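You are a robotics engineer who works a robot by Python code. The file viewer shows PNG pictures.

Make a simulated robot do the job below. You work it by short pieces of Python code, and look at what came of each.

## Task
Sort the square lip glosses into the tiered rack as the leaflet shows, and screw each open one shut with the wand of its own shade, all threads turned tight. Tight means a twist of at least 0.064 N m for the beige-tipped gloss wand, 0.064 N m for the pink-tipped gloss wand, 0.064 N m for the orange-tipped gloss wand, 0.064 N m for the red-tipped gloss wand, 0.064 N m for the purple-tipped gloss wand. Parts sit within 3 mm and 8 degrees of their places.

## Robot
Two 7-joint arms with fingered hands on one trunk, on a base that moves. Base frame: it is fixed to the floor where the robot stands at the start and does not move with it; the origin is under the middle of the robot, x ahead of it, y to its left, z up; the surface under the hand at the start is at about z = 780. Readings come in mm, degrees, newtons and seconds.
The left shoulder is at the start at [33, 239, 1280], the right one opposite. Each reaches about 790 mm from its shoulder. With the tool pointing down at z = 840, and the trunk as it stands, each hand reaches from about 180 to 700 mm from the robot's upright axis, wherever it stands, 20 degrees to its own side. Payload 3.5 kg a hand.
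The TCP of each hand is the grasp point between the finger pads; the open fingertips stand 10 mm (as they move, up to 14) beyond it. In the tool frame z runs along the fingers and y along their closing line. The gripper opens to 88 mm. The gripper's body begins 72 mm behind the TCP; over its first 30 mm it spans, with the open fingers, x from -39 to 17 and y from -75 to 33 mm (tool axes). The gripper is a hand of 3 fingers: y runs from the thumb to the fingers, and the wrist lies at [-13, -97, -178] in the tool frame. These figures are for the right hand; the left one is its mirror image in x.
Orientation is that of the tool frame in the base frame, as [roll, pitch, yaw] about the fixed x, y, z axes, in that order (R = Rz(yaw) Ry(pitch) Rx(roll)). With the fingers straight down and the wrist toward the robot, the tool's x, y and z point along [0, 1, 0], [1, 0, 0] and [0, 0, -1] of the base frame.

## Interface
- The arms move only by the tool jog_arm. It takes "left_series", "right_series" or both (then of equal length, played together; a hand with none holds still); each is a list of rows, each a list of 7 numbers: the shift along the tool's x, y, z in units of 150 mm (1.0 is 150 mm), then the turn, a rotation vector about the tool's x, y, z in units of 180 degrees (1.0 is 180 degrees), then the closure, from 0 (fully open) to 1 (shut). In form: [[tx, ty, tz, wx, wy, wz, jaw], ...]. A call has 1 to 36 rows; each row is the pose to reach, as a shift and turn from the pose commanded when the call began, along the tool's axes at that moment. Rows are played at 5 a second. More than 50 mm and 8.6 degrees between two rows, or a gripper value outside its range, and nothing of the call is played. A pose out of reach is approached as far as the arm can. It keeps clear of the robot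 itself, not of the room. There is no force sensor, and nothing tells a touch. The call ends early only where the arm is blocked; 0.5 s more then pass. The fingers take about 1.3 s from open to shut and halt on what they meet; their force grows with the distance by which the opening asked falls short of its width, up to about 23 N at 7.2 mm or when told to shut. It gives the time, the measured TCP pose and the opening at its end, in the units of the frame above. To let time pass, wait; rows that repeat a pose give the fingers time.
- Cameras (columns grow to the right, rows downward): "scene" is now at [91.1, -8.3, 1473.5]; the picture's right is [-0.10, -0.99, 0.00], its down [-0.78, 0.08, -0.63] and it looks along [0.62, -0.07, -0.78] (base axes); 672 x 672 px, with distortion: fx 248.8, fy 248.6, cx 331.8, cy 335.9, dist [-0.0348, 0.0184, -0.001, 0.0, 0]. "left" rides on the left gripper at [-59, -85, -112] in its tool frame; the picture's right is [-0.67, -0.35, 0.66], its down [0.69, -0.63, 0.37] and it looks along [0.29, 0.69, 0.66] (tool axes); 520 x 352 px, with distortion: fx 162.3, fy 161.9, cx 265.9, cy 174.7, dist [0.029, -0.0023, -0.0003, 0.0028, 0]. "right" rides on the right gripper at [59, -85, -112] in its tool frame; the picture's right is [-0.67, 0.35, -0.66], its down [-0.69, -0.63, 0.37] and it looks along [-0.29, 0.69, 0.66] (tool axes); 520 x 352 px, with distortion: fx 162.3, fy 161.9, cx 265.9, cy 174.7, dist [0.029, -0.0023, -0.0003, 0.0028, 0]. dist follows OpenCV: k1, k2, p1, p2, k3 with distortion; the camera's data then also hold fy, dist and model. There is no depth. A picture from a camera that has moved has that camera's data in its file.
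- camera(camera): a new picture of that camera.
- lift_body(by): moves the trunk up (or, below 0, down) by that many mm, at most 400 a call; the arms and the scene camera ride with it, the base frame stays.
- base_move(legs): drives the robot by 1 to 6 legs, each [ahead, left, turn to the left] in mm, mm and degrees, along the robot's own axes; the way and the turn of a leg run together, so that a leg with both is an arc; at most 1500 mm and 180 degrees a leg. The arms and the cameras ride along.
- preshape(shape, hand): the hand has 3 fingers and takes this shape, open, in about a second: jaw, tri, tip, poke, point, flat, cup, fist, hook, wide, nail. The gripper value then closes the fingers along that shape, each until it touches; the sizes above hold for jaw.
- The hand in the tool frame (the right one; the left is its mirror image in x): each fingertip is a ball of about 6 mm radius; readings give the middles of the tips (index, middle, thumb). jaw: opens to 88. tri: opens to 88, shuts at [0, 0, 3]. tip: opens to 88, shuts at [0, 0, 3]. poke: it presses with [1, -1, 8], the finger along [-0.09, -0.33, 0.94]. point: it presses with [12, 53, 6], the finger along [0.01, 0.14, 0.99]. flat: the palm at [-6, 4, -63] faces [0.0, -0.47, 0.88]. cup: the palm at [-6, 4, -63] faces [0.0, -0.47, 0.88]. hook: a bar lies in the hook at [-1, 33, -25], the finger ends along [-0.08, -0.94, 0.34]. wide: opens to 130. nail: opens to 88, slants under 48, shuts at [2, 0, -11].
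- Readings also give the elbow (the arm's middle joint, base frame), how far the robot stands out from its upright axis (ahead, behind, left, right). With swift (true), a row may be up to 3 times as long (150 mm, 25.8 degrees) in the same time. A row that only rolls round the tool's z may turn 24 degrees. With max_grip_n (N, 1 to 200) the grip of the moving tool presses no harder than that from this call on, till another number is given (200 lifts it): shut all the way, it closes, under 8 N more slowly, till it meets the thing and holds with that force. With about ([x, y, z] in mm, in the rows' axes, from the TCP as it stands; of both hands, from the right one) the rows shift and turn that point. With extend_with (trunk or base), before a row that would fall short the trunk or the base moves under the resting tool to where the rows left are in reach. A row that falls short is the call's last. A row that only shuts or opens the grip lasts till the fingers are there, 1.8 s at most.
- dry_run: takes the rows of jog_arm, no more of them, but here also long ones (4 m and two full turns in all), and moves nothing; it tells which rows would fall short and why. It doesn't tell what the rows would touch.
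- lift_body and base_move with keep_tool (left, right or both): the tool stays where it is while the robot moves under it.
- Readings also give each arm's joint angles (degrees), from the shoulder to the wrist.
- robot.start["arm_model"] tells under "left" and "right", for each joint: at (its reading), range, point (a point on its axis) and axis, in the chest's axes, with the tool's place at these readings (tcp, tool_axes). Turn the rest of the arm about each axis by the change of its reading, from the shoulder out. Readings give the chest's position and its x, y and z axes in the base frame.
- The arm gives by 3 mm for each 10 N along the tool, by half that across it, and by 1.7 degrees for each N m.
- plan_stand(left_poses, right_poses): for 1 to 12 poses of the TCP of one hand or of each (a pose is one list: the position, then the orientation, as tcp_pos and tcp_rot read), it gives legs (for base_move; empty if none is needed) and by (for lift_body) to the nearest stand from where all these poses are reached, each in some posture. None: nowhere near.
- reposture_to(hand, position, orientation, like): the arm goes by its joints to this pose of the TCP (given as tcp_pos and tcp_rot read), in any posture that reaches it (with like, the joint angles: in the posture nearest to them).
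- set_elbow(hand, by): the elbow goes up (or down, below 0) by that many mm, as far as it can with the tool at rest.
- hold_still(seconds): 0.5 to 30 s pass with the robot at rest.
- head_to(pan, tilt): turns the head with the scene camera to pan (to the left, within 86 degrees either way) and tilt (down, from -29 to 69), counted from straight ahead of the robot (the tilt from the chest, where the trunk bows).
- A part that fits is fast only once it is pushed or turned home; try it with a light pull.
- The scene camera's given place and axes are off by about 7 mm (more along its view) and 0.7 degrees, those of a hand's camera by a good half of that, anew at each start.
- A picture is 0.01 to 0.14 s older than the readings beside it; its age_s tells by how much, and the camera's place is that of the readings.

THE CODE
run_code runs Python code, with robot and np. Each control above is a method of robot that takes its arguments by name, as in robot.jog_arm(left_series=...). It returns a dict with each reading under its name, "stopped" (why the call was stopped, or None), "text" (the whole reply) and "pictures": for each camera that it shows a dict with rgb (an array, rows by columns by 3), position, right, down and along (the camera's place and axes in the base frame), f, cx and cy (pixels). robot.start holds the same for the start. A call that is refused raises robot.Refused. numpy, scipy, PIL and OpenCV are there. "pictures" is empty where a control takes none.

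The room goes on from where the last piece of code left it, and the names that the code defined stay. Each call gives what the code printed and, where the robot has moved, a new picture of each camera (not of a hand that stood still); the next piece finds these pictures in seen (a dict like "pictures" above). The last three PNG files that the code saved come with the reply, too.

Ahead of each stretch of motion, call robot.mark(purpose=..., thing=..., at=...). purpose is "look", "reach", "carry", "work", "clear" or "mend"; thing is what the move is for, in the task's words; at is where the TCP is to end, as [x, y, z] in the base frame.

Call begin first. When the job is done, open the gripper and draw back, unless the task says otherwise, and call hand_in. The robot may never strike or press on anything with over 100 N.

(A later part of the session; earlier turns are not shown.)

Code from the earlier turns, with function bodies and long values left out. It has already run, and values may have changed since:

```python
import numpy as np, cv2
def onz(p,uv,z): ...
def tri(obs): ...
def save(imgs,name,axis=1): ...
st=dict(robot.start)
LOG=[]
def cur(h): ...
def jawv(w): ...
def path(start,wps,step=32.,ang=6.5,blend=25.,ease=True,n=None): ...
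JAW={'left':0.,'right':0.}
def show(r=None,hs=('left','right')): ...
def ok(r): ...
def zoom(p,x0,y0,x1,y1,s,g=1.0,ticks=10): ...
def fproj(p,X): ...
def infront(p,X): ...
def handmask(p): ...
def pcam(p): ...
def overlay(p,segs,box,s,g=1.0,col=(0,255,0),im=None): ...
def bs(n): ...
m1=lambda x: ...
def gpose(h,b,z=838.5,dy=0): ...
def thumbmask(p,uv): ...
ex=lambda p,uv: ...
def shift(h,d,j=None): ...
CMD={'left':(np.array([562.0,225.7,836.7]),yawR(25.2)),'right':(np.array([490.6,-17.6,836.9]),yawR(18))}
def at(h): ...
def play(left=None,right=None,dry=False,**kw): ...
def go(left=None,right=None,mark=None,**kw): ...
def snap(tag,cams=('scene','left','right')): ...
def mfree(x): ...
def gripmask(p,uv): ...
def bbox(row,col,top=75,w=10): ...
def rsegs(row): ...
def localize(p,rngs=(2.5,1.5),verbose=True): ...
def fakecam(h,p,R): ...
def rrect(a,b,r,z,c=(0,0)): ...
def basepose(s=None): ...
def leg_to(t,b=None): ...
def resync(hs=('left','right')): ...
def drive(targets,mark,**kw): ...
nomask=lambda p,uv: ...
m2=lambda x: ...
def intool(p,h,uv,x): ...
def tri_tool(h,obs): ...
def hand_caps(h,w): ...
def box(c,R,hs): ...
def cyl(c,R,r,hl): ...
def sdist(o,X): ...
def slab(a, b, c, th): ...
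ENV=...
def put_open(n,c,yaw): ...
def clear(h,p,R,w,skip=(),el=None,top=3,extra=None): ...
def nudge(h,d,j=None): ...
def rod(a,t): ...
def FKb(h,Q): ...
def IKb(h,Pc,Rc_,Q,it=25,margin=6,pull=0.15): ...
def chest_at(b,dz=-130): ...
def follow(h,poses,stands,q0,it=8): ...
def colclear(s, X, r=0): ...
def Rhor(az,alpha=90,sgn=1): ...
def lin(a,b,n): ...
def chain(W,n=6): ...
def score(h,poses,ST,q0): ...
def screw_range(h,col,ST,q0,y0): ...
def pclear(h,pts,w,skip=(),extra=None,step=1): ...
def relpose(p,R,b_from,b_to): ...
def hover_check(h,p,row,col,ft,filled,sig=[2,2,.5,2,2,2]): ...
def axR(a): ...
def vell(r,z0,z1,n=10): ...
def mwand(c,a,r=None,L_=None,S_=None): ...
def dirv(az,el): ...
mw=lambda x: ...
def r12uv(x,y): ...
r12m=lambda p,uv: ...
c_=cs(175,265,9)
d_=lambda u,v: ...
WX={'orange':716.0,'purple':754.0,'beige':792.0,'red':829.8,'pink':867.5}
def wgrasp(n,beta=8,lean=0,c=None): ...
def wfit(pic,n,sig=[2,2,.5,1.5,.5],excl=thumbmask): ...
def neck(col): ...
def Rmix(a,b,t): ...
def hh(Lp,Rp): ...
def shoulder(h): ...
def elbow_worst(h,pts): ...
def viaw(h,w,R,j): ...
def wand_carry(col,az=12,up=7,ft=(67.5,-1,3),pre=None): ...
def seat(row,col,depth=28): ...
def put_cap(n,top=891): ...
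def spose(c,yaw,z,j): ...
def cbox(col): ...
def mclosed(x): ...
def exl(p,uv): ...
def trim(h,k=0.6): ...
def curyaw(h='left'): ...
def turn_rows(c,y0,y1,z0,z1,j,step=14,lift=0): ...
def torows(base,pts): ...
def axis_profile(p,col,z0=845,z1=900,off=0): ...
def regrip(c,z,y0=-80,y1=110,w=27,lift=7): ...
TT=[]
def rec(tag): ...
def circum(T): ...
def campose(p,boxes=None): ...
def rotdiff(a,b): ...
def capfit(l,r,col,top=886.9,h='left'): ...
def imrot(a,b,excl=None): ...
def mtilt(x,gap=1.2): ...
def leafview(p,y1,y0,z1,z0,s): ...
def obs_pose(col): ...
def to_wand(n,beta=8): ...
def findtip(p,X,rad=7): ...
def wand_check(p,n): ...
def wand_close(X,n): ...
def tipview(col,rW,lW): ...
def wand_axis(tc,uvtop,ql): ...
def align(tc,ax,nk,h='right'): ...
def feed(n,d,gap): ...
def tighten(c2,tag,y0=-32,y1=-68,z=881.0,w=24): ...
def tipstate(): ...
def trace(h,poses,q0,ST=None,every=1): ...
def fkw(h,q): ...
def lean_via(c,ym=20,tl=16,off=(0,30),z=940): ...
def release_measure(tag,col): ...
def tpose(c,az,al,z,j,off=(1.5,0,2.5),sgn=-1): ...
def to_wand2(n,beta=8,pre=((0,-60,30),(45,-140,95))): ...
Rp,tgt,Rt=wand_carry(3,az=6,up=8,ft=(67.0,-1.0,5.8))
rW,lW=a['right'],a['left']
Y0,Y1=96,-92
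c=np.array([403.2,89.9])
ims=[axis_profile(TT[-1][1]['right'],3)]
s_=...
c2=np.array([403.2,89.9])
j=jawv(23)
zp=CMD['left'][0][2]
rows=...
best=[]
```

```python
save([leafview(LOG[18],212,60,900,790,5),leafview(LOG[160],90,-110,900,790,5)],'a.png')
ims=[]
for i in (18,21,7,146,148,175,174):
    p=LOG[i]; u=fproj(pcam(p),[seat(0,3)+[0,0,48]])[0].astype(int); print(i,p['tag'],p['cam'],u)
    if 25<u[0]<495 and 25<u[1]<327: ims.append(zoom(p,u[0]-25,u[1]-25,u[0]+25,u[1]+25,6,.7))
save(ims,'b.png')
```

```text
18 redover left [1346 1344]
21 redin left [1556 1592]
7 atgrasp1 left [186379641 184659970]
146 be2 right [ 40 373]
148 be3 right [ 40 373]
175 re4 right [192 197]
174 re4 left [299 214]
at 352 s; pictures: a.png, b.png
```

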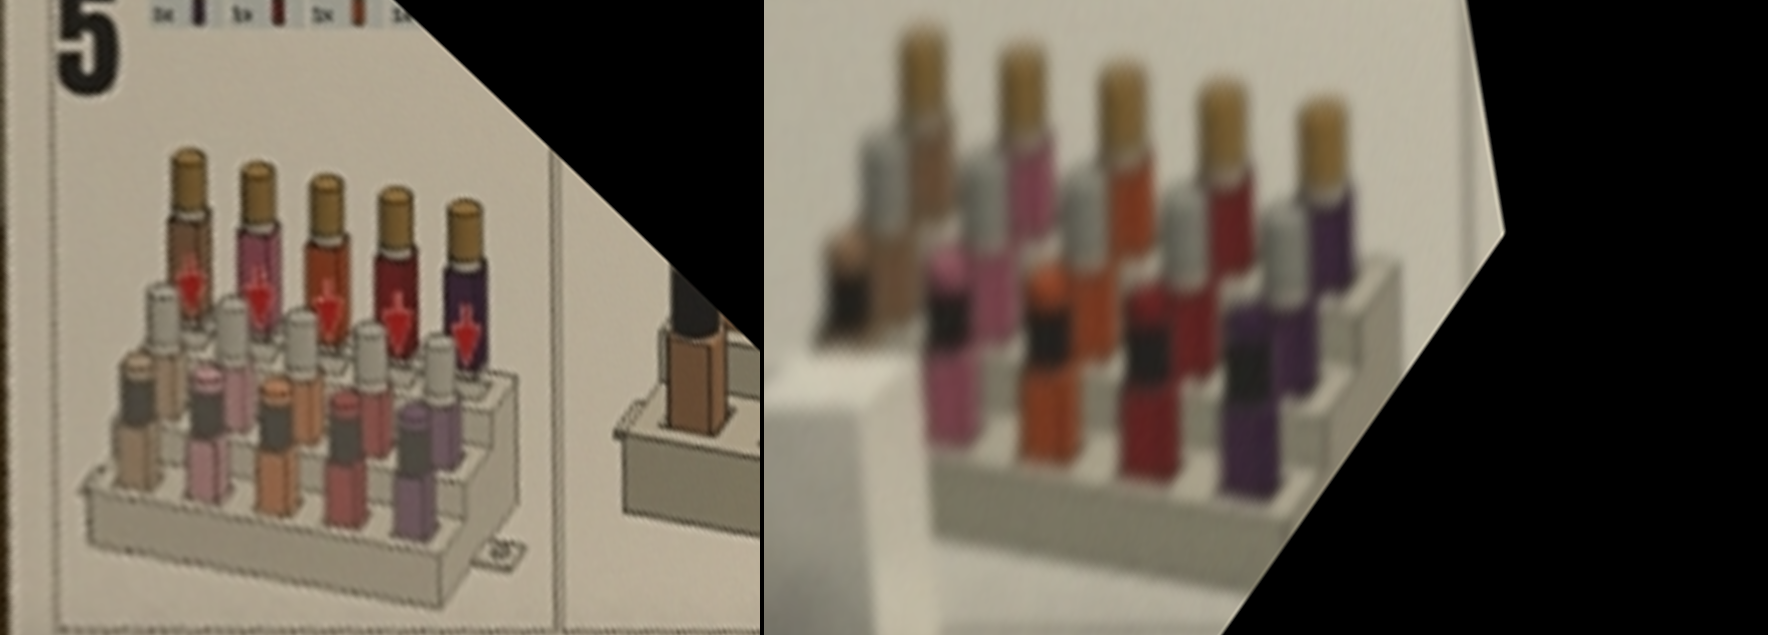

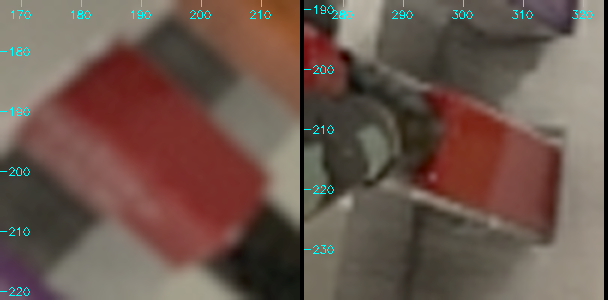

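```python
p0,R0=CMD['left']; go([(p0,R0,jawv(24))],mark=('clear','red-tipped gloss wand')); rec('re open'); A,B=TT[-2][1]['left'],TT[-1][1]['left']; s,r,n,sd=imrot(A,B); T,R=cur('left'); print(r,(s+np.cross(np.radians(r),T-A['position'])).round(2))
put_cap('red',887); WX['pink']=868.5
for beta in (4,8,10,12,15):
  for lean in (0,):
    p,R=wgrasp('pink',beta); print(beta,clear('right',p+[0,0,1],R,27,skip=['w_pink','mat'],top=4),clear('right',p+[-2,0,30],R,27,skip=['w_pink','mat'],top=2))
```

```text
left [402.7  88.2 880.7] err [-0.5 -1.7 -0.3] [-0.01 -0.28 -0.2 ] w 25.5 t 352.8
   tips [[-5.6, 18.8, 3.6], [9.2, 18.4, 3.0], [-2.0, -18.0, 1.8]] q [82.3, 46.2, -77.7, 85.4, 125.9, -57.7, -29.2]
[ 0.06  0.2  -0.16] [-0.95 -1.19  0.33]
4 [(1.1, 'palette', 'flange'), (8.2, 'wall', 'idx1'), (8.7, 'table', 'th0'), (59.1, 'palstand', 'mid2')] [(10.2, 'wall', 'idx1'), (12.3, 'palette', 'palm')]
8 [(4.4, 'palette', 'flange'), (7.3, 'table', 'th0'), (10.7, 'wall', 'idx1'), (58.5, 'palstand', 'mid2')] [(12.7, 'wall', 'idx1'), (13.1, 'palette', 'palm')]
10 [(6.2, 'palette', 'flange'), (6.7, 'table', 'th0'), (12.0, 'wall', 'idx1'), (58.3, 'palstand', 'mid2')] [(13.4, 'palette', 'palm'), (14.0, 'wall', 'idx1')]
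12 [(6.0, 'table', 'th0'), (7.9, 'palette', 'flange'), (13.3, 'wall', 'idx1'), (58.0, 'palstand', 'mid2')] [(13.6, 'palette', 'palm'), (15.3, 'wall', 'idx1')]
15 [(5.0, 'table', 'th0'), (10.3, 'palette', 'flange'), (15.4, 'wall', 'idx1'), (57.6, 'palstand', 'mid1')] [(14.2, 'palette', 'palm'), (17.4, 'wall', 'idx1')]
at 353 s; pictures: scene, left
```

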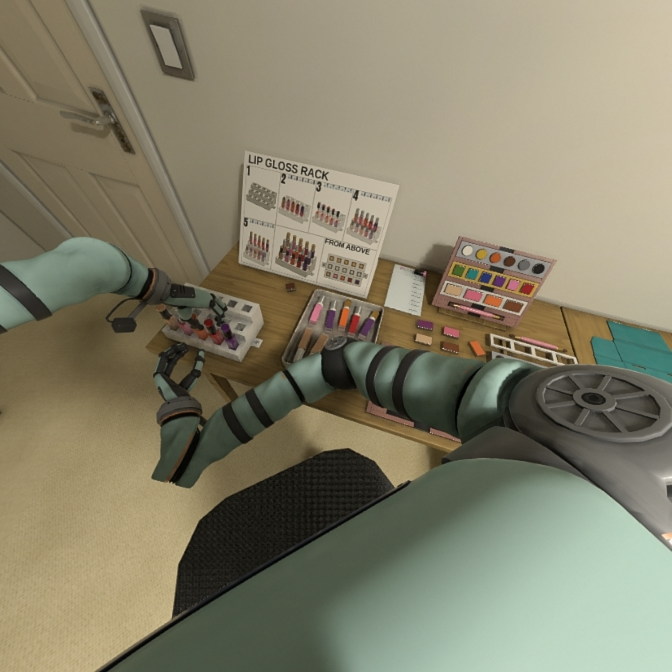

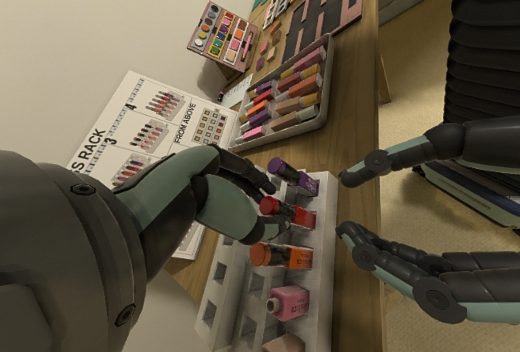

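```python
def to_wand3(n,beta,lean,pre=((0,-45,40),(55,-110,95))):
    p,R=wgrasp(n,beta,lean); p0,R0=CMD['right']; j=jawv(27)
    W=[(p0+pre[0],R0,j),(p0+pre[1],Rmix(R0,R,.13),j),viaw('right',[480,-195,1060],Rmix(R0,R,.58),j),(p+[-35,18,95],R,j),(p+[-4,1,30],R,j),(p+[-1.5,0,10],R,j)]
    return path(at('right'),W,step=42,ang=6.8,blend=25)+[(p+[-1.5,0,5.5],R,j),(p+[-1.5,0,4],R,j)],p,R
Rp,gp,gR=to_wand3('pink',11,-3); p0,R0=CMD['left']; jl=jawv(27); ob=obs_pose(1)
Lp=[at('left')]*2+path(at('left'),[(p0+[0,0,35],R0,JAW['left']),ob],step=18)
print(len(Lp),len(Rp),hh(Lp,Rp),pclear('left',Lp[5:],27),pclear('right',Rp,27,skip=['w_pink','mat','table']),clear('right',gp,gR,27,skip=['w_pink','mat']),elbow_worst('right',Rp),play(Lp,Rp,dry=True))
```

```text
18 29 (41, 0) (0, (18.3, 'c_red', 'idx0')) (28, (13.5, 'palette', 'flange')) [(5.4, 'table', 'th0'), (11.1, 'palette', 'flange'), (12.6, 'wall', 'idx1')] (array([ 267., -368.,  844.,  321.]), np.float64(310.0), np.float64(514.0)) True
at 353 s; pictures: scene
```

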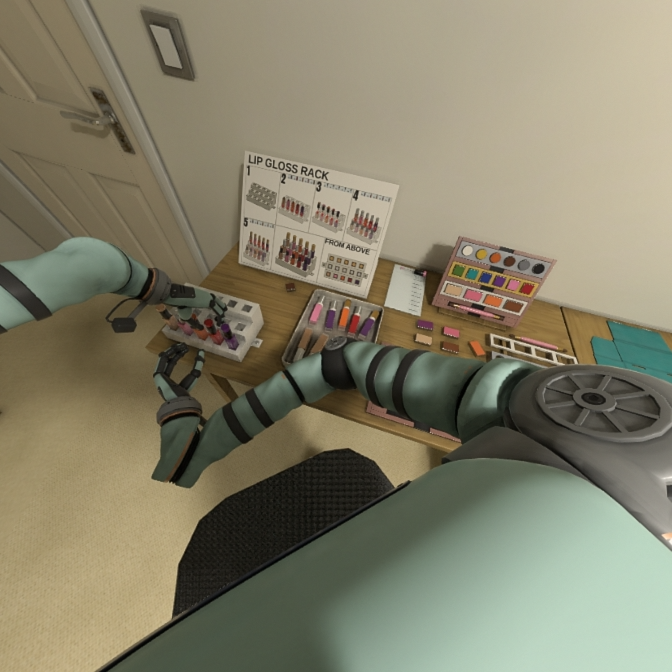

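```python
go(Lp,Rp,mark=('reach','pink-tipped gloss wand',Rp[-1][0])); a=snap('pi_g'); X=wand_check(a['right'],'pink'); show()
```

```text
left [395.  261.  928.5] err [ 0.   -2.57  0.5 ] [0.19 0.23 0.1 ] w 30.2 t 359.8
right [ 867.3 -349.8  799.8] err [ 0.38  0.54 -0.74] [ 0.2   0.2  -0.01] w 27.6 t 359.8
tip seen [208.66 159.25] exp [209.71 161.05] [ 869.11 -288.87  793.5 ] cap middle in tool [-0.27  0.59  6.55]
left [395.0, 261.0, 928.5] [-179.7, 0.0, 50.1] w 30.2 q [84.5, 45.1, -70.2, 49.0, 146.2, -83.2, -45.5] el [72.1, 197.3, 1131.2]
right [867.3, -349.8, 799.8] [169.2, 2.8, 90.0] w 27.6 q [26.5, 49.0, -0.9, 70.8, 31.8, -67.9, 63.4] el [495.3, -511.6, 959.8]
t 359.8 chest [67.2, -290.4, 1143.7] base [54.6, -303.2, 43.2] stopped None
at 360 s; pictures: scene, right, left, a.png
```

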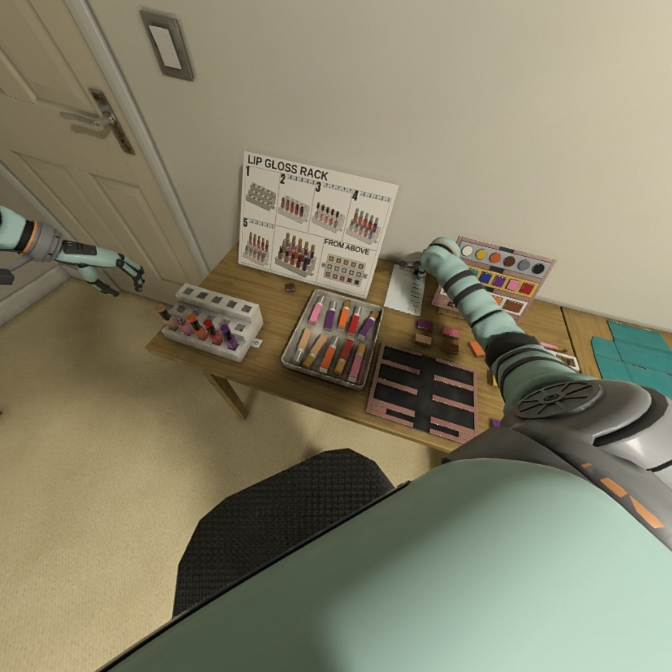

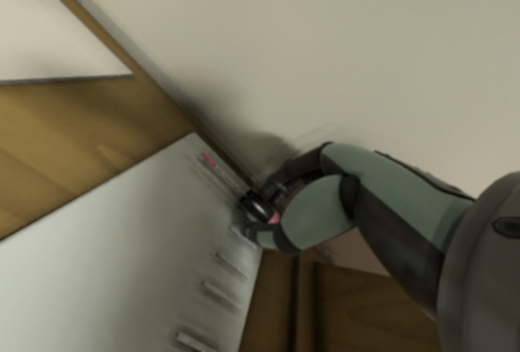

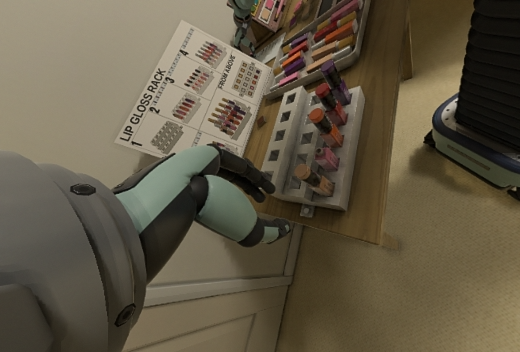

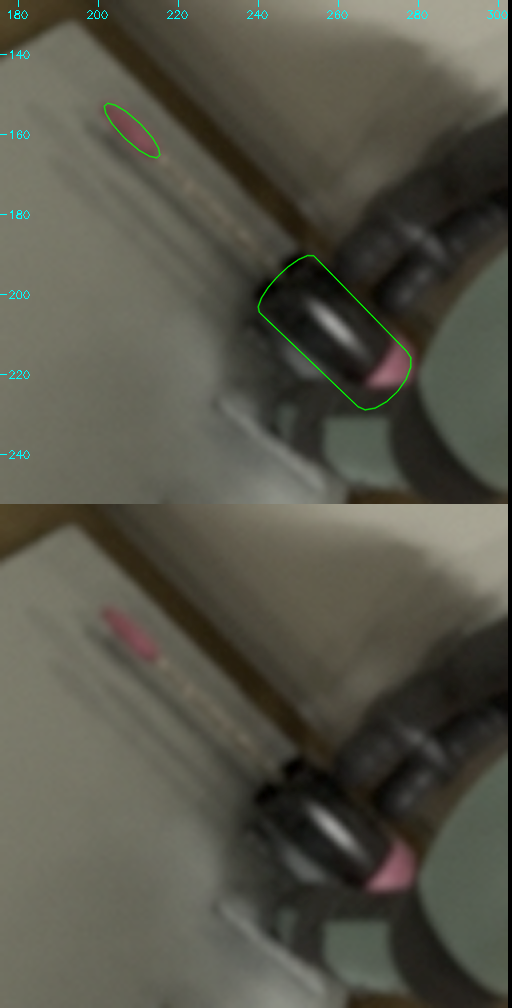

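```python
wand_close(X,'pink')
p0,R0=CMD['right']; Rt=Rhor(6,92); tgt=neck(1)+[0,0,7.5]-Rt@np.array([67.5,0,2.5])
W=[(p0+[-2,1,30],R0,1),(p0+[-35,18,90],R0,1),viaw('right',[485,-190,1060],Rmix(R0,Rt,.42),1),(tgt+[10,-12,38],Rmix(R0,Rt,.95),1),(tgt+[0,0,8],Rt,1)]
Rp=path(at('right'),W,step=40,ang=6.8,blend=25)+[(tgt+[0,0,2],Rt,1),(tgt,Rt,1)]
c_=pclear('right',Rp,15,skip=['mat','table']); print(len(Rp),c_,hh([at('left')],Rp),elbow_worst('right',Rp)); assert c_[1][0]>8
assert play(None,Rp+[(tgt-[0,0,61],Rt,1),(tgt-[0,0,61]+Rt@[-3,0,-60],Rt,1)],dry=True)
print(clear('right',tgt-[0,0,61],Rt,22,skip=['o_pink'],top=4))
go(right=Rp,mark=('carry','pink-tipped gloss wand')); a=snap('pi_h',('right','left')); rW,lW=a['right'],a['left']; print(st['right_fingertips'])
fr,fl=tipview(1,rW,lW); save(zoom(lW,255,75,345,165,8,.7),'b.png')
```

```text
right [ 869.6 -349.3  797.7] err [ 1.08  0.44 -0.31] [ 0.2   0.2  -0.01] w 19.9 t 360.9
[[4.7, 14.8, 2.8], [-8.4, 15.2, 1.8], [0.1, -11.4, 0.2]]
Traceback (most recent call last):
  File "code139", line 1, in <module>
    wand_close(X,'pink')
    ~~~~~~~~~~^^^^^^^^^^
  File "code85", line 4, in wand_close
    go(right=[a,a[:2]+(1.,)],mark=('reach',n+'-tipped gloss wand'),max_grip_n=12); print(st['right_fingertips']); assert 10<st['right_grip_width']<19; ENV.pop('w_'+n,None)
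                                                                                                                         ^^^^^^^^^^^^^^^^^^^^^^^^^^^^
AssertionError
at 361 s; pictures: scene, right
```

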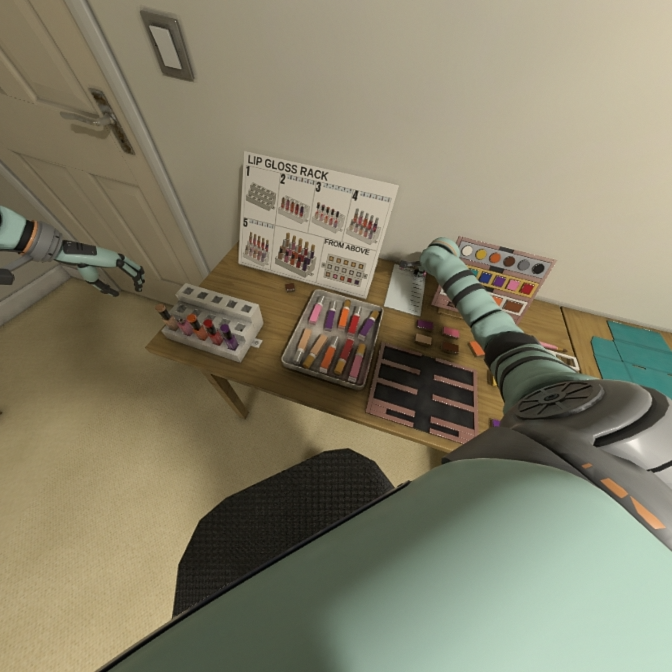

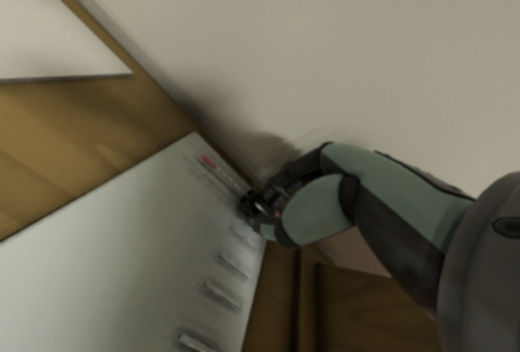

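```python
ENV.pop('w_pink',None)
p0,R0=CMD['right']; Rt=Rhor(6,92); tgt=neck(1)+[0,0,7.5]-Rt@np.array([67.5,0,2.5])
W=[(p0+[-2,1,30],R0,1),(p0+[-35,18,90],R0,1),viaw('right',[485,-190,1060],Rmix(R0,Rt,.42),1),(tgt+[10,-12,38],Rmix(R0,Rt,.95),1),(tgt+[0,0,8],Rt,1)]
Rp=path(at('right'),W,step=40,ang=6.8,blend=25)+[(tgt+[0,0,2],Rt,1),(tgt,Rt,1)]
c_=pclear('right',Rp,15,skip=['mat','table']); print(len(Rp),c_,hh([at('left')],Rp),elbow_worst('right',Rp)); assert c_[1][0]>8
assert play(None,Rp+[(tgt-[0,0,61],Rt,1),(tgt-[0,0,61]+Rt@[-3,0,-60],Rt,1)],dry=True)
print(clear('right',tgt-[0,0,61],Rt,22,skip=['o_pink'],top=4))
go(right=Rp,mark=('carry','pink-tipped gloss wand')); a=snap('pi_h',('right','left')); rW,lW=a['right'],a['left']; print(st['right_fingertips'])
fr,fl=tipview(1,rW,lW); save(zoom(lW,255,75,345,165,8,.7),'b.png')
```

```text
29 (0, (13.4, 'palette', 'flange')) (40, 26) (array([ 317., -333.,  860.,  356.]), np.float64(341.0), np.float64(528.0))
[(5.5, 'c_beige', 'idx0'), (6.1, 'c_orange', 'th0'), (11.1, 'o_beigeneck', 'idx0'), (11.8, 'o_beige', 'idx0')]
right [396.7 167.5 935.2] err [ 1.01 -0.57  0.4 ] [-0.22 -0.11 -0.  ] w 15.8 t 367.6
[[3.5, 13.7, 2.6], [-9.2, 14.3, 3.0], [0.1, -11.4, 0.2]]
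loc left [-0.1   0.25  0.78 -0.1  -0.03  0.01] 58 0.78
at 368 s; pictures: scene, right, a.png, b.png
```

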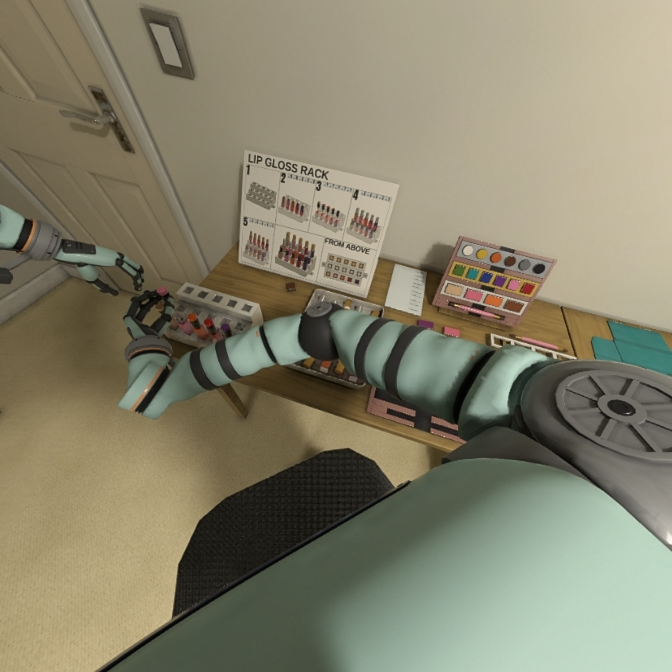

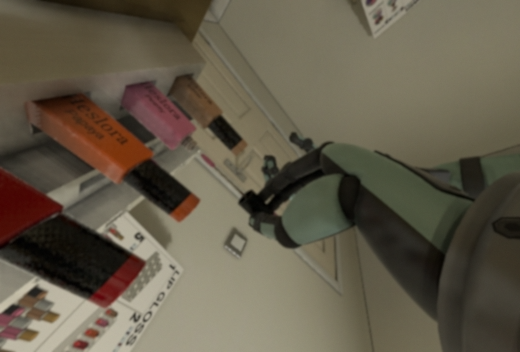

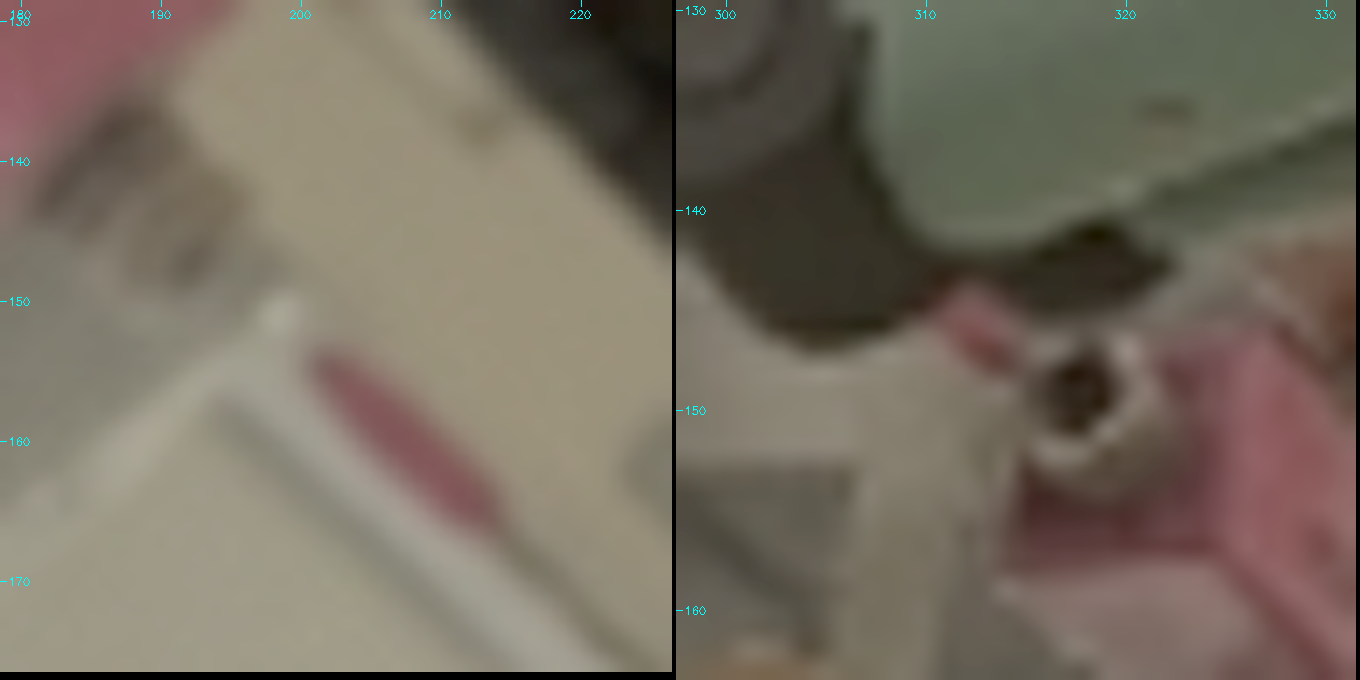

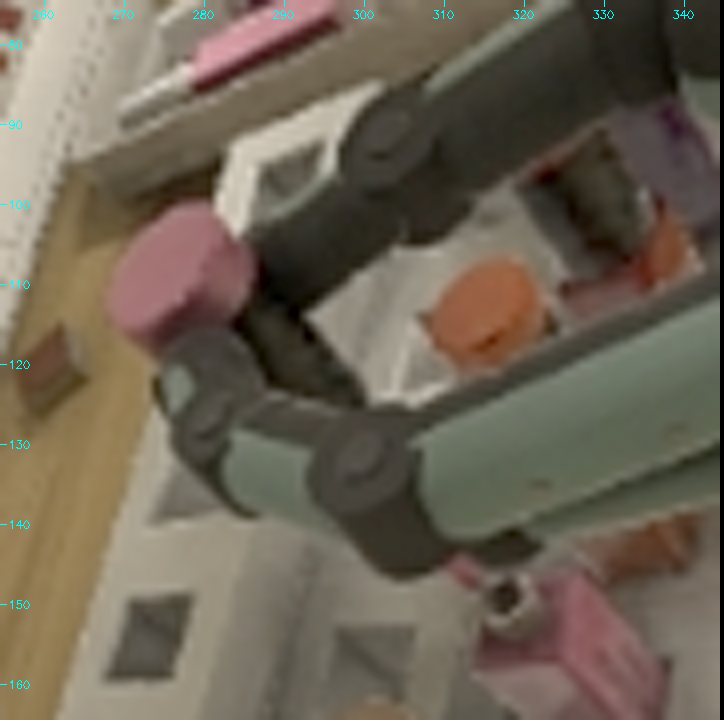

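```python
qr,ql=pcam(rW),pcam(lW)
nk,e1=tri([(qr,fr(212,255)),(ql,fl(1080,392))]); te,e2=tri([(qr,fr(312,352)),(ql,fl(1020,368))]); tc,e3=tri([(qr,fr(405,442)),(ql,fl(968,318))]); print(nk,e1,te,e2,tc,e3,neck(1))
T,R=cur('right'); print('tip centre in tool',R.T@(tc-T),'d',nk-tc)
ax=wand_axis(tc,[275.2,107.4],ql); p1,R1_=align(tc,ax,nk); print(p1-CMD['right'][0])
te=tc-ax*6.2
save([overlay(lW,[(te,te+ax*84),(nk,nk+[0,0,4])],(265,90,335,160),9,.7),overlay(rW,[(te,te+ax*84),(nk,nk+[0,0,4])],(175,135,275,235),7,.7)],'b.png')
```

```text
[401.23 167.63 859.38] [array([ 0. , -0.4]), array([-0.1, -0.1])] [402.35 168.92 866.07] [array([ 0.1, -0.8]), array([-0.3, -0.3])] [402.59 168.93 872.97] [array([ 0. , -0.6]), array([-0.2, -0.3])] [400.52 168.57 859.93]
tip centre in tool [62.4   1.05  3.73] d [ -1.36  -1.29 -13.59]
top [404.1  168.11 950.97] lean deg [ 1.11 -0.6 ]
[-2.57 -0.64 -0.11]
at 368 s; pictures: b.png
```

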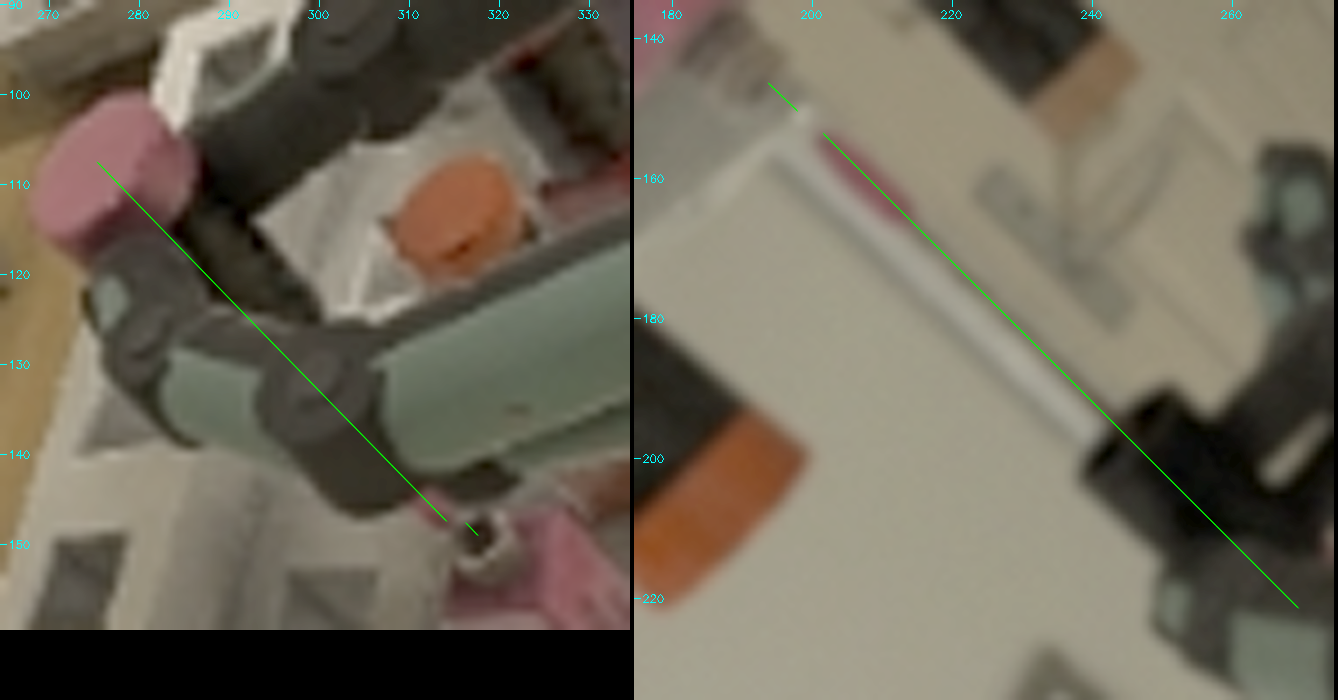

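```python
gap=6.9; tot=gap+53; zs=[1.0,3.5,gap+1,gap+6,gap+14,gap+25,gap+37,gap+46,tot-2,tot]
rows=[(p1-[0,0,z],R1_,1) for z in zs]; print(pclear('right',rows,15,skip=['o_pink']))
go(right=rows,mark=('carry','pink-tipped gloss wand')); a=snap('pinkdown',('right','left')); print(st['right_fingertips'])
save([zoom(a['right'],190,150,290,250,7,.6),zoom(a['left'],280,110,360,190,9,.7)],'a.png')
```

```text
(7, (10.0, 'c_orange', 'th0'))
right [394.1 166.1 874.9] err [ 0.97 -1.33  0.11] [ 0.08 -0.28  0.09] w 15.8 t 369.9
[[3.5, 13.7, 2.6], [-9.2, 14.3, 3.0], [0.1, -11.4, 0.2]]
at 370 s; pictures: scene, right, a.png
```

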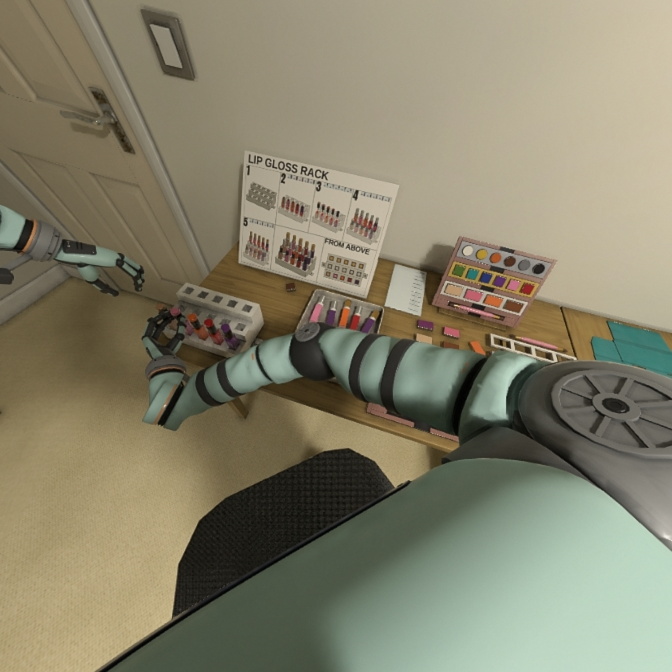

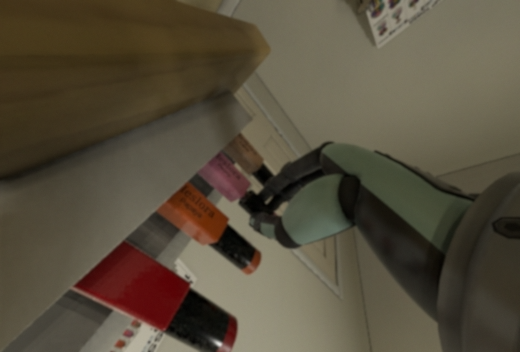

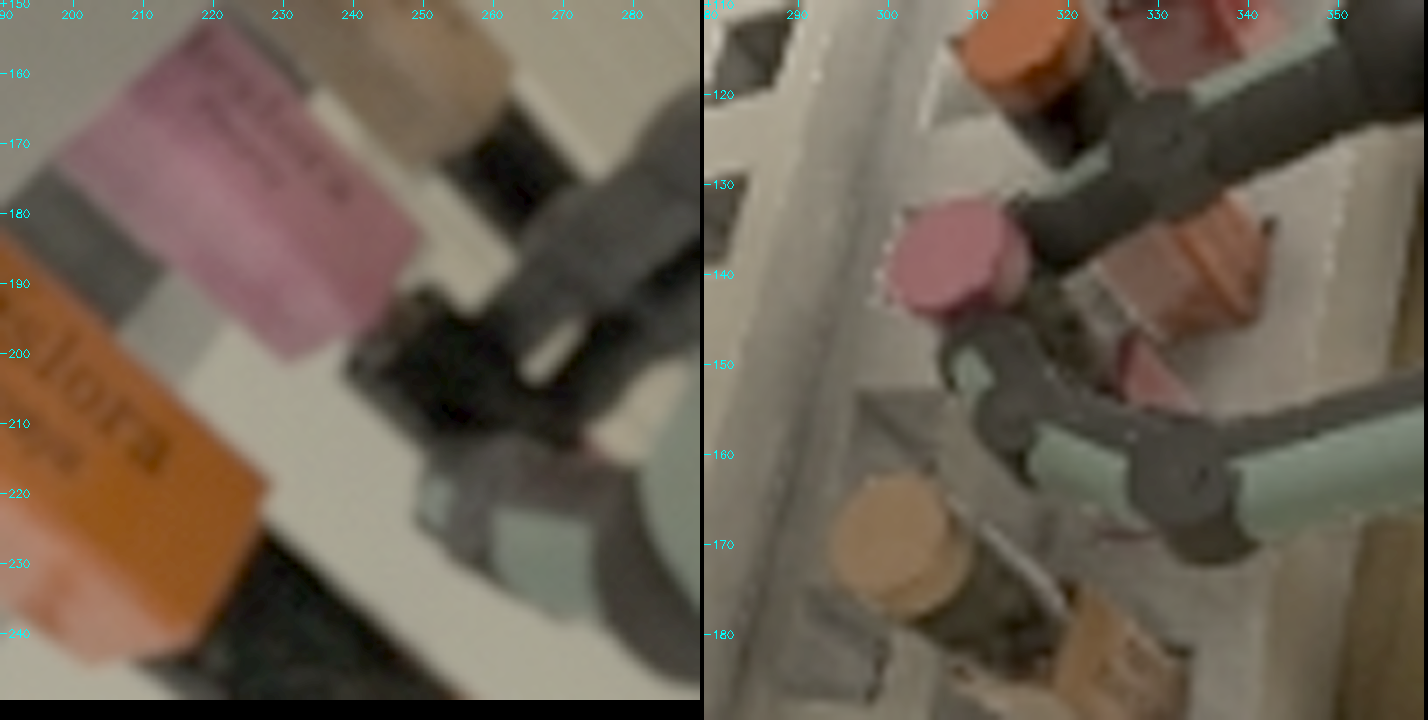

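```python
put_cap('pink')
p0,R0=CMD['right']; j=jawv(22)
Rp=[(p0,R0,j)]+path((p0,R0,j),[(p0+R0@[-3,0,-68],R0,j)],step=22)
c=np.array([401.3,169.3]); jl=jawv(24)
print([(y,clear('left',*spose(c,y,886,1)[:2],22,skip=['c_pink','o_pink'],top=1)[0][0]) for y in (135,130,125,120,115,110,100,90,-55,-60,-70,-80)])
res_={}
for ys,y in ((128,-60),(123,-65),(118,-70),(98,-78)):
    Lp=[at('left')]*2+path(at('left'),[spose(c+[0,50],20,935,jl),spose(c,ys-25,918,jl),spose(c,ys-6,905,jl)],step=30,ang=6.8)
    r=robot.dry_run(left_series=torows(CMD['left'],Lp[::3]+[spose(c,ys+2,887,jl)]+[spose(c,yy,884,jl) for yy in np.linspace(ys,y-2,12)]+[spose(c,yy,890,jl) for yy in np.linspace(y,ys,10)])); res_[ys]=ok(r); print(ys,y,ok(r),hh(Lp,Rp),'' if ok(r) else r['text'][:130])
```

```text
[(135, 7.1), (130, 5.3), (125, 3.7), (120, 2.4), (115, 1.5), (110, 0.9), (100, 1.0), (90, 2.7), (-55, 5.5), (-60, 4.1), (-70, 2.3), (-80, 2.0)]
128 -60 True (48, 32) 
123 -65 True (50, 31) 
118 -70 True (51, 30) 
98 -78 True (57, 26)
at 370 s; pictures: scene
```

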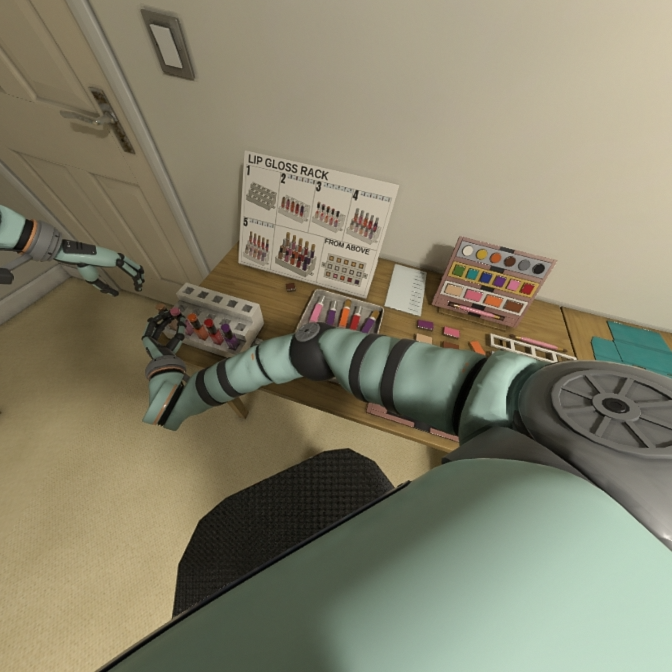

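```python
Y0,Y1=127,-63
Lp=[at('left')]*2+path(at('left'),[spose(c+[0,50],20,935,jl),spose(c,Y0-25,918,jl),spose(c,Y0-5,905,jl)],step=30,ang=6.8)
go(Lp,Rp,mark=('reach','pink-tipped gloss wand'))
a=snap('pi_over',('left','right'))
save([axis_profile(a['right'],1),zoom(a['left'],240,160,340,260,6,.7)],'a.png'); show()
```

```text
left [399.1 168.2 905.4] err [-2.2 -1.1  0.4] [-0.14  0.03  0.2 ] w 25.4 t 378.0
right [327.6 160.2 874.8] err [ 2.16 -0.11  0.63] [ 0.22  0.01 -0.01] w 23.5 t 378.0
left [399.1, 168.2, 905.4] [-179.9, -0.1, -147.8] w 25.4 q [114.2, 22.2, -119.1, 68.5, 132.3, -102.6, 173.0] el [187.7, 99.3, 1221.1]
right [327.6, 160.2, 874.8] [-9.1, 86.9, -3.1] w 23.5 q [70.4, -14.2, -89.5, 54.8, 4.8, -109.0, 51.2] el [318.2, -173.3, 981.8]
t 378.0 chest [66.4, -289.6, 1141.2] base [54.6, -303.2, 43.2] stopped None
at 378 s; pictures: scene, right, left, a.png
```

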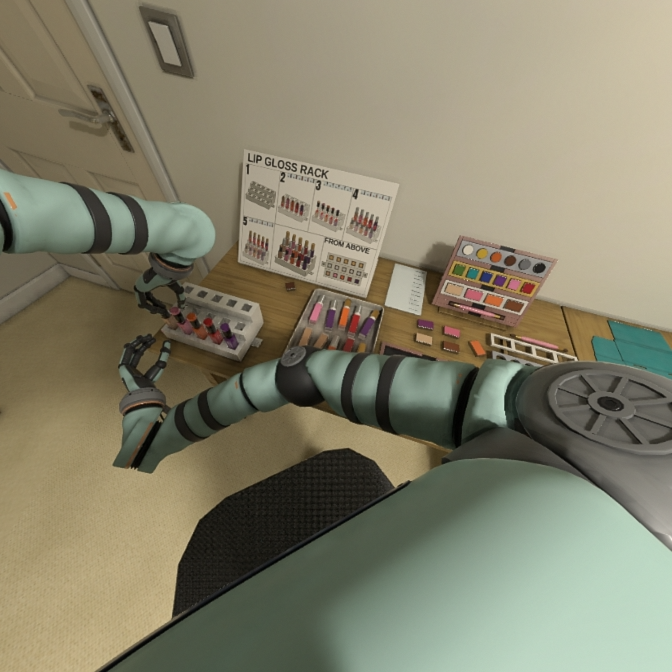

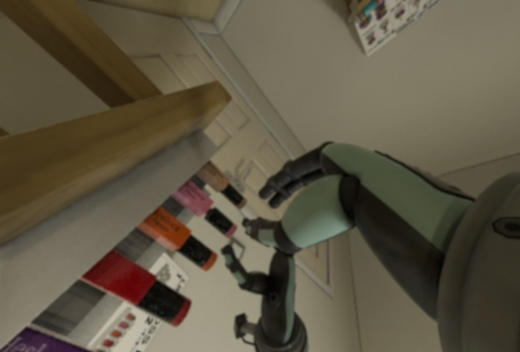

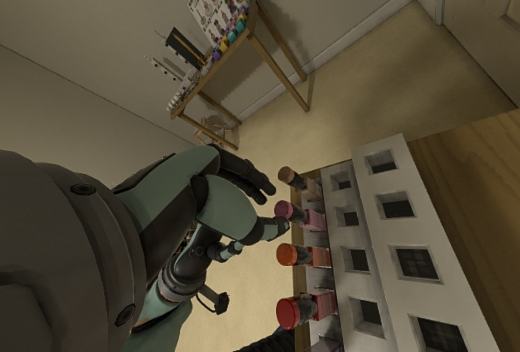

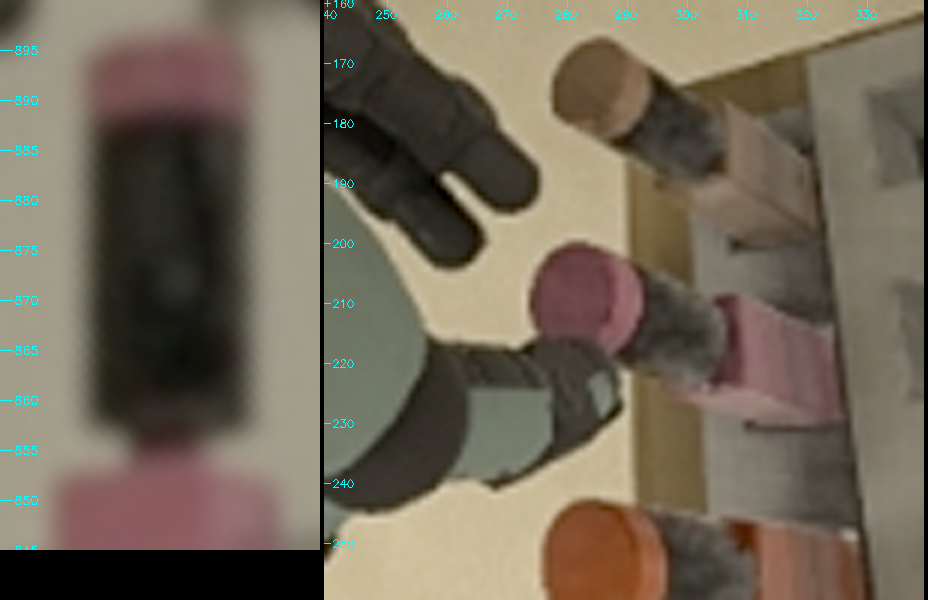

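```python
p=a['left']; p['boxes']=[cbox(k) for k in range(5)]; localize(p); p['boxes']=[]
X=onz(pcam(p),[[280.7,208.6]],891.4)[0]; T,R=cur('left'); print(X,'tool',R.T@(X-T))
c=(X[:2]+seat(0,1)[:2])/2+[1.2,0.9]; print(c)
Y0,Y1=123,-66; jl=jawv(23)
pre=[spose(c,Y0,897,jl),spose(c,Y0,891,jl),spose(c,Y0,887.6,jl),spose(c,Y0,887.6,1.)]
good=lambda s:11.3<s['r']<15.5 and np.abs(s['c']).max()<3.6
go(pre,mark=('reach','pink-tipped gloss wand'),max_grip_n=12); s_=tipstate(); print(s_); assert good(s_)
go(turn_rows(c,Y0,Y1,887.6,885.8,1.),mark=('work','pink-tipped gloss wand')); rec('pi1'); s_=tipstate(); print(s_); ims=[axis_profile(TT[-1][1]['right'],1)]
for k,(z0,z1,ye) in enumerate(((886.2,884.4,Y1),(884.8,883,Y1+8))):
    if not(s_['thumb_x']>-2.5 and good(s_)): break
    go(regrip(c,z0,Y1,Y0,w=22,lift=8)+[spose(c,Y0,z0,1.)]); s_=tipstate(); print(s_); assert good(s_)
    go(turn_rows(c,Y0,ye,z0,z1,1.)); rec('pi%d'%(k+2)); s_=tipstate(); print(s_); ims.append(axis_profile(TT[-1][1]['right'],1))
save(ims+[zoom(TT[-1][1]['left'],220,130,360,260,5,.7)],'a.png')
```

```text
loc left [ 0.06 -0.03 -1.59  0.   -0.03  0.06] 141 0.68
[399.85 169.08 891.4 ] tool [-1.12  0.37 14.  ]
[401.38 169.72]
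left [400.2 168.4 887.3] err [-1.18 -1.32 -0.3 ] [ 0.11  0.19 -0.  ] w 9.7 t 380.2
{'thumb_x': np.float64(-0.4), 'c': array([-1.7,  0.2]), 'r': 13.1, 'ang': array([-16.,  50.,   6.])}
left [400.5 167.7 886.6] err [-0.88 -2.02  0.8 ] [-0.1  -0.26 -0.3 ] w 9.4 t 384.0
   tips [[-5.4, 12.8, 2.4], [8.8, 7.8, 2.6], [-0.8, -11.3, 2.1]] q [82.2, 38.4, -70.3, 55.2, 148.2, -90.7, -56.6]
{'thumb_x': np.float64(-0.8), 'c': array([-1.6,  1. ]), 'r': 12.4, 'ang': array([-18.,  57.,   4.])}
left [401.5 168.4 887. ] err [ 0.12 -1.32  0.8 ] [ 0.05 -0.08  0.  ] w 12.6 t 388.8
{'thumb_x': np.float64(0.5), 'c': array([-2.4, -1.8]), 'r': 14.3, 'ang': array([-14.,  54.,  12.])}
left [400.8 168.8 884.8] err [-0.58 -0.92  0.4 ] [ 0.08 -0.18  0.1 ] w 9.6 t 392.9
   tips [[-5.8, 9.9, 4.0], [8.6, 6.8, 3.0], [1.6, -13.6, 2.5]] q [81.5, 38.2, -69.0, 55.6, 146.7, -90.8, -55.6]
{'thumb_x': np.float64(1.6), 'c': array([-0.7, -1.4]), 'r': 12.4, 'ang': array([-24.,  49.,  11.])}
left [400.8 168.5 884.3] err [-0.58 -1.22 -0.5 ] [ 0.14 -0.03 -0.1 ] w 12.9 t 397.8
{'thumb_x': np.float64(0.4), 'c': array([-3. , -2.5]), 'r': 15.5, 'ang': array([-6., 46., 13.])}
Traceback (most recent call last):
  File "code145", line 11, in <module>
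    go(regrip(c,z0,Y1,Y0,w=22,lift=8)+[spose(c,Y0,z0,1.)]); s_=tipstate(); print(s_); assert good(s_)
                                                                                             ~~~~^^^^
AssertionError
at 398 s; pictures: scene, left
```

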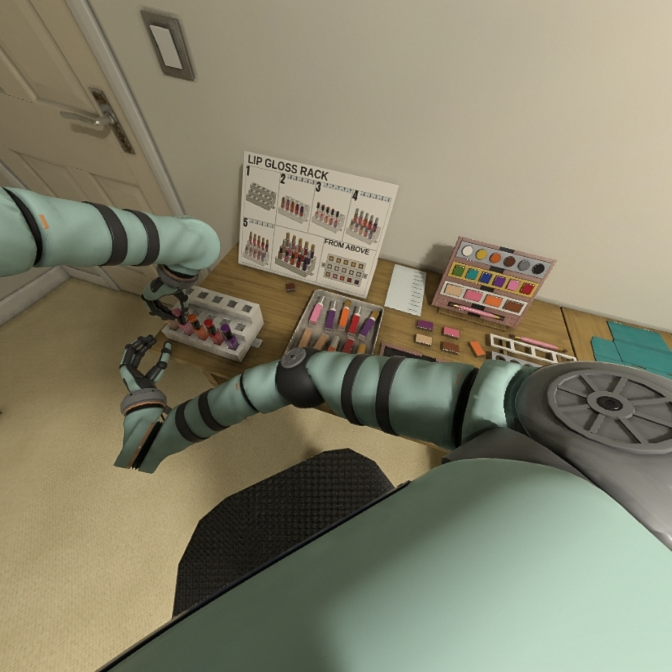

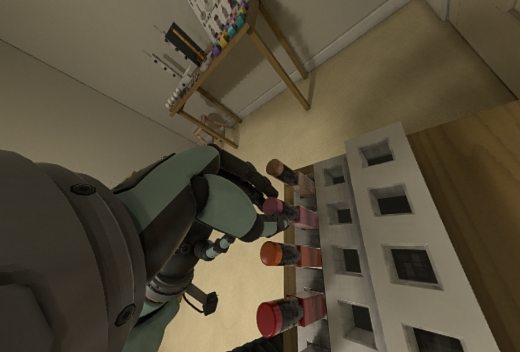

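```python
go(turn_rows(c,Y0,Y1+6,884.8,883,1.),mark=('work','pink-tipped gloss wand')); rec('pi3'); s_=tipstate(); print(s_); ims.append(axis_profile(TT[-1][1]['right'],1))
save(ims+[zoom(TT[-1][1]['left'],220,130,360,260,5,.7)],'a.png')
```

```text
left [401.4 168.8 884.2] err [ 0.02 -0.92  1.2 ] [-0.27  0.07  0.  ] w 10.3 t 401.6
   tips [[-4.4, 12.2, 3.8], [9.4, 7.3, 3.7], [-3.0, -13.7, 2.0]] q [82.6, 40.9, -74.2, 59.2, 147.5, -82.5, -54.4]
{'thumb_x': np.float64(-3.0), 'c': array([-1.2, -0.6]), 'r': 13.2, 'ang': array([-14.,  53.,  -8.])}
at 402 s; pictures: scene, left, a.png
```

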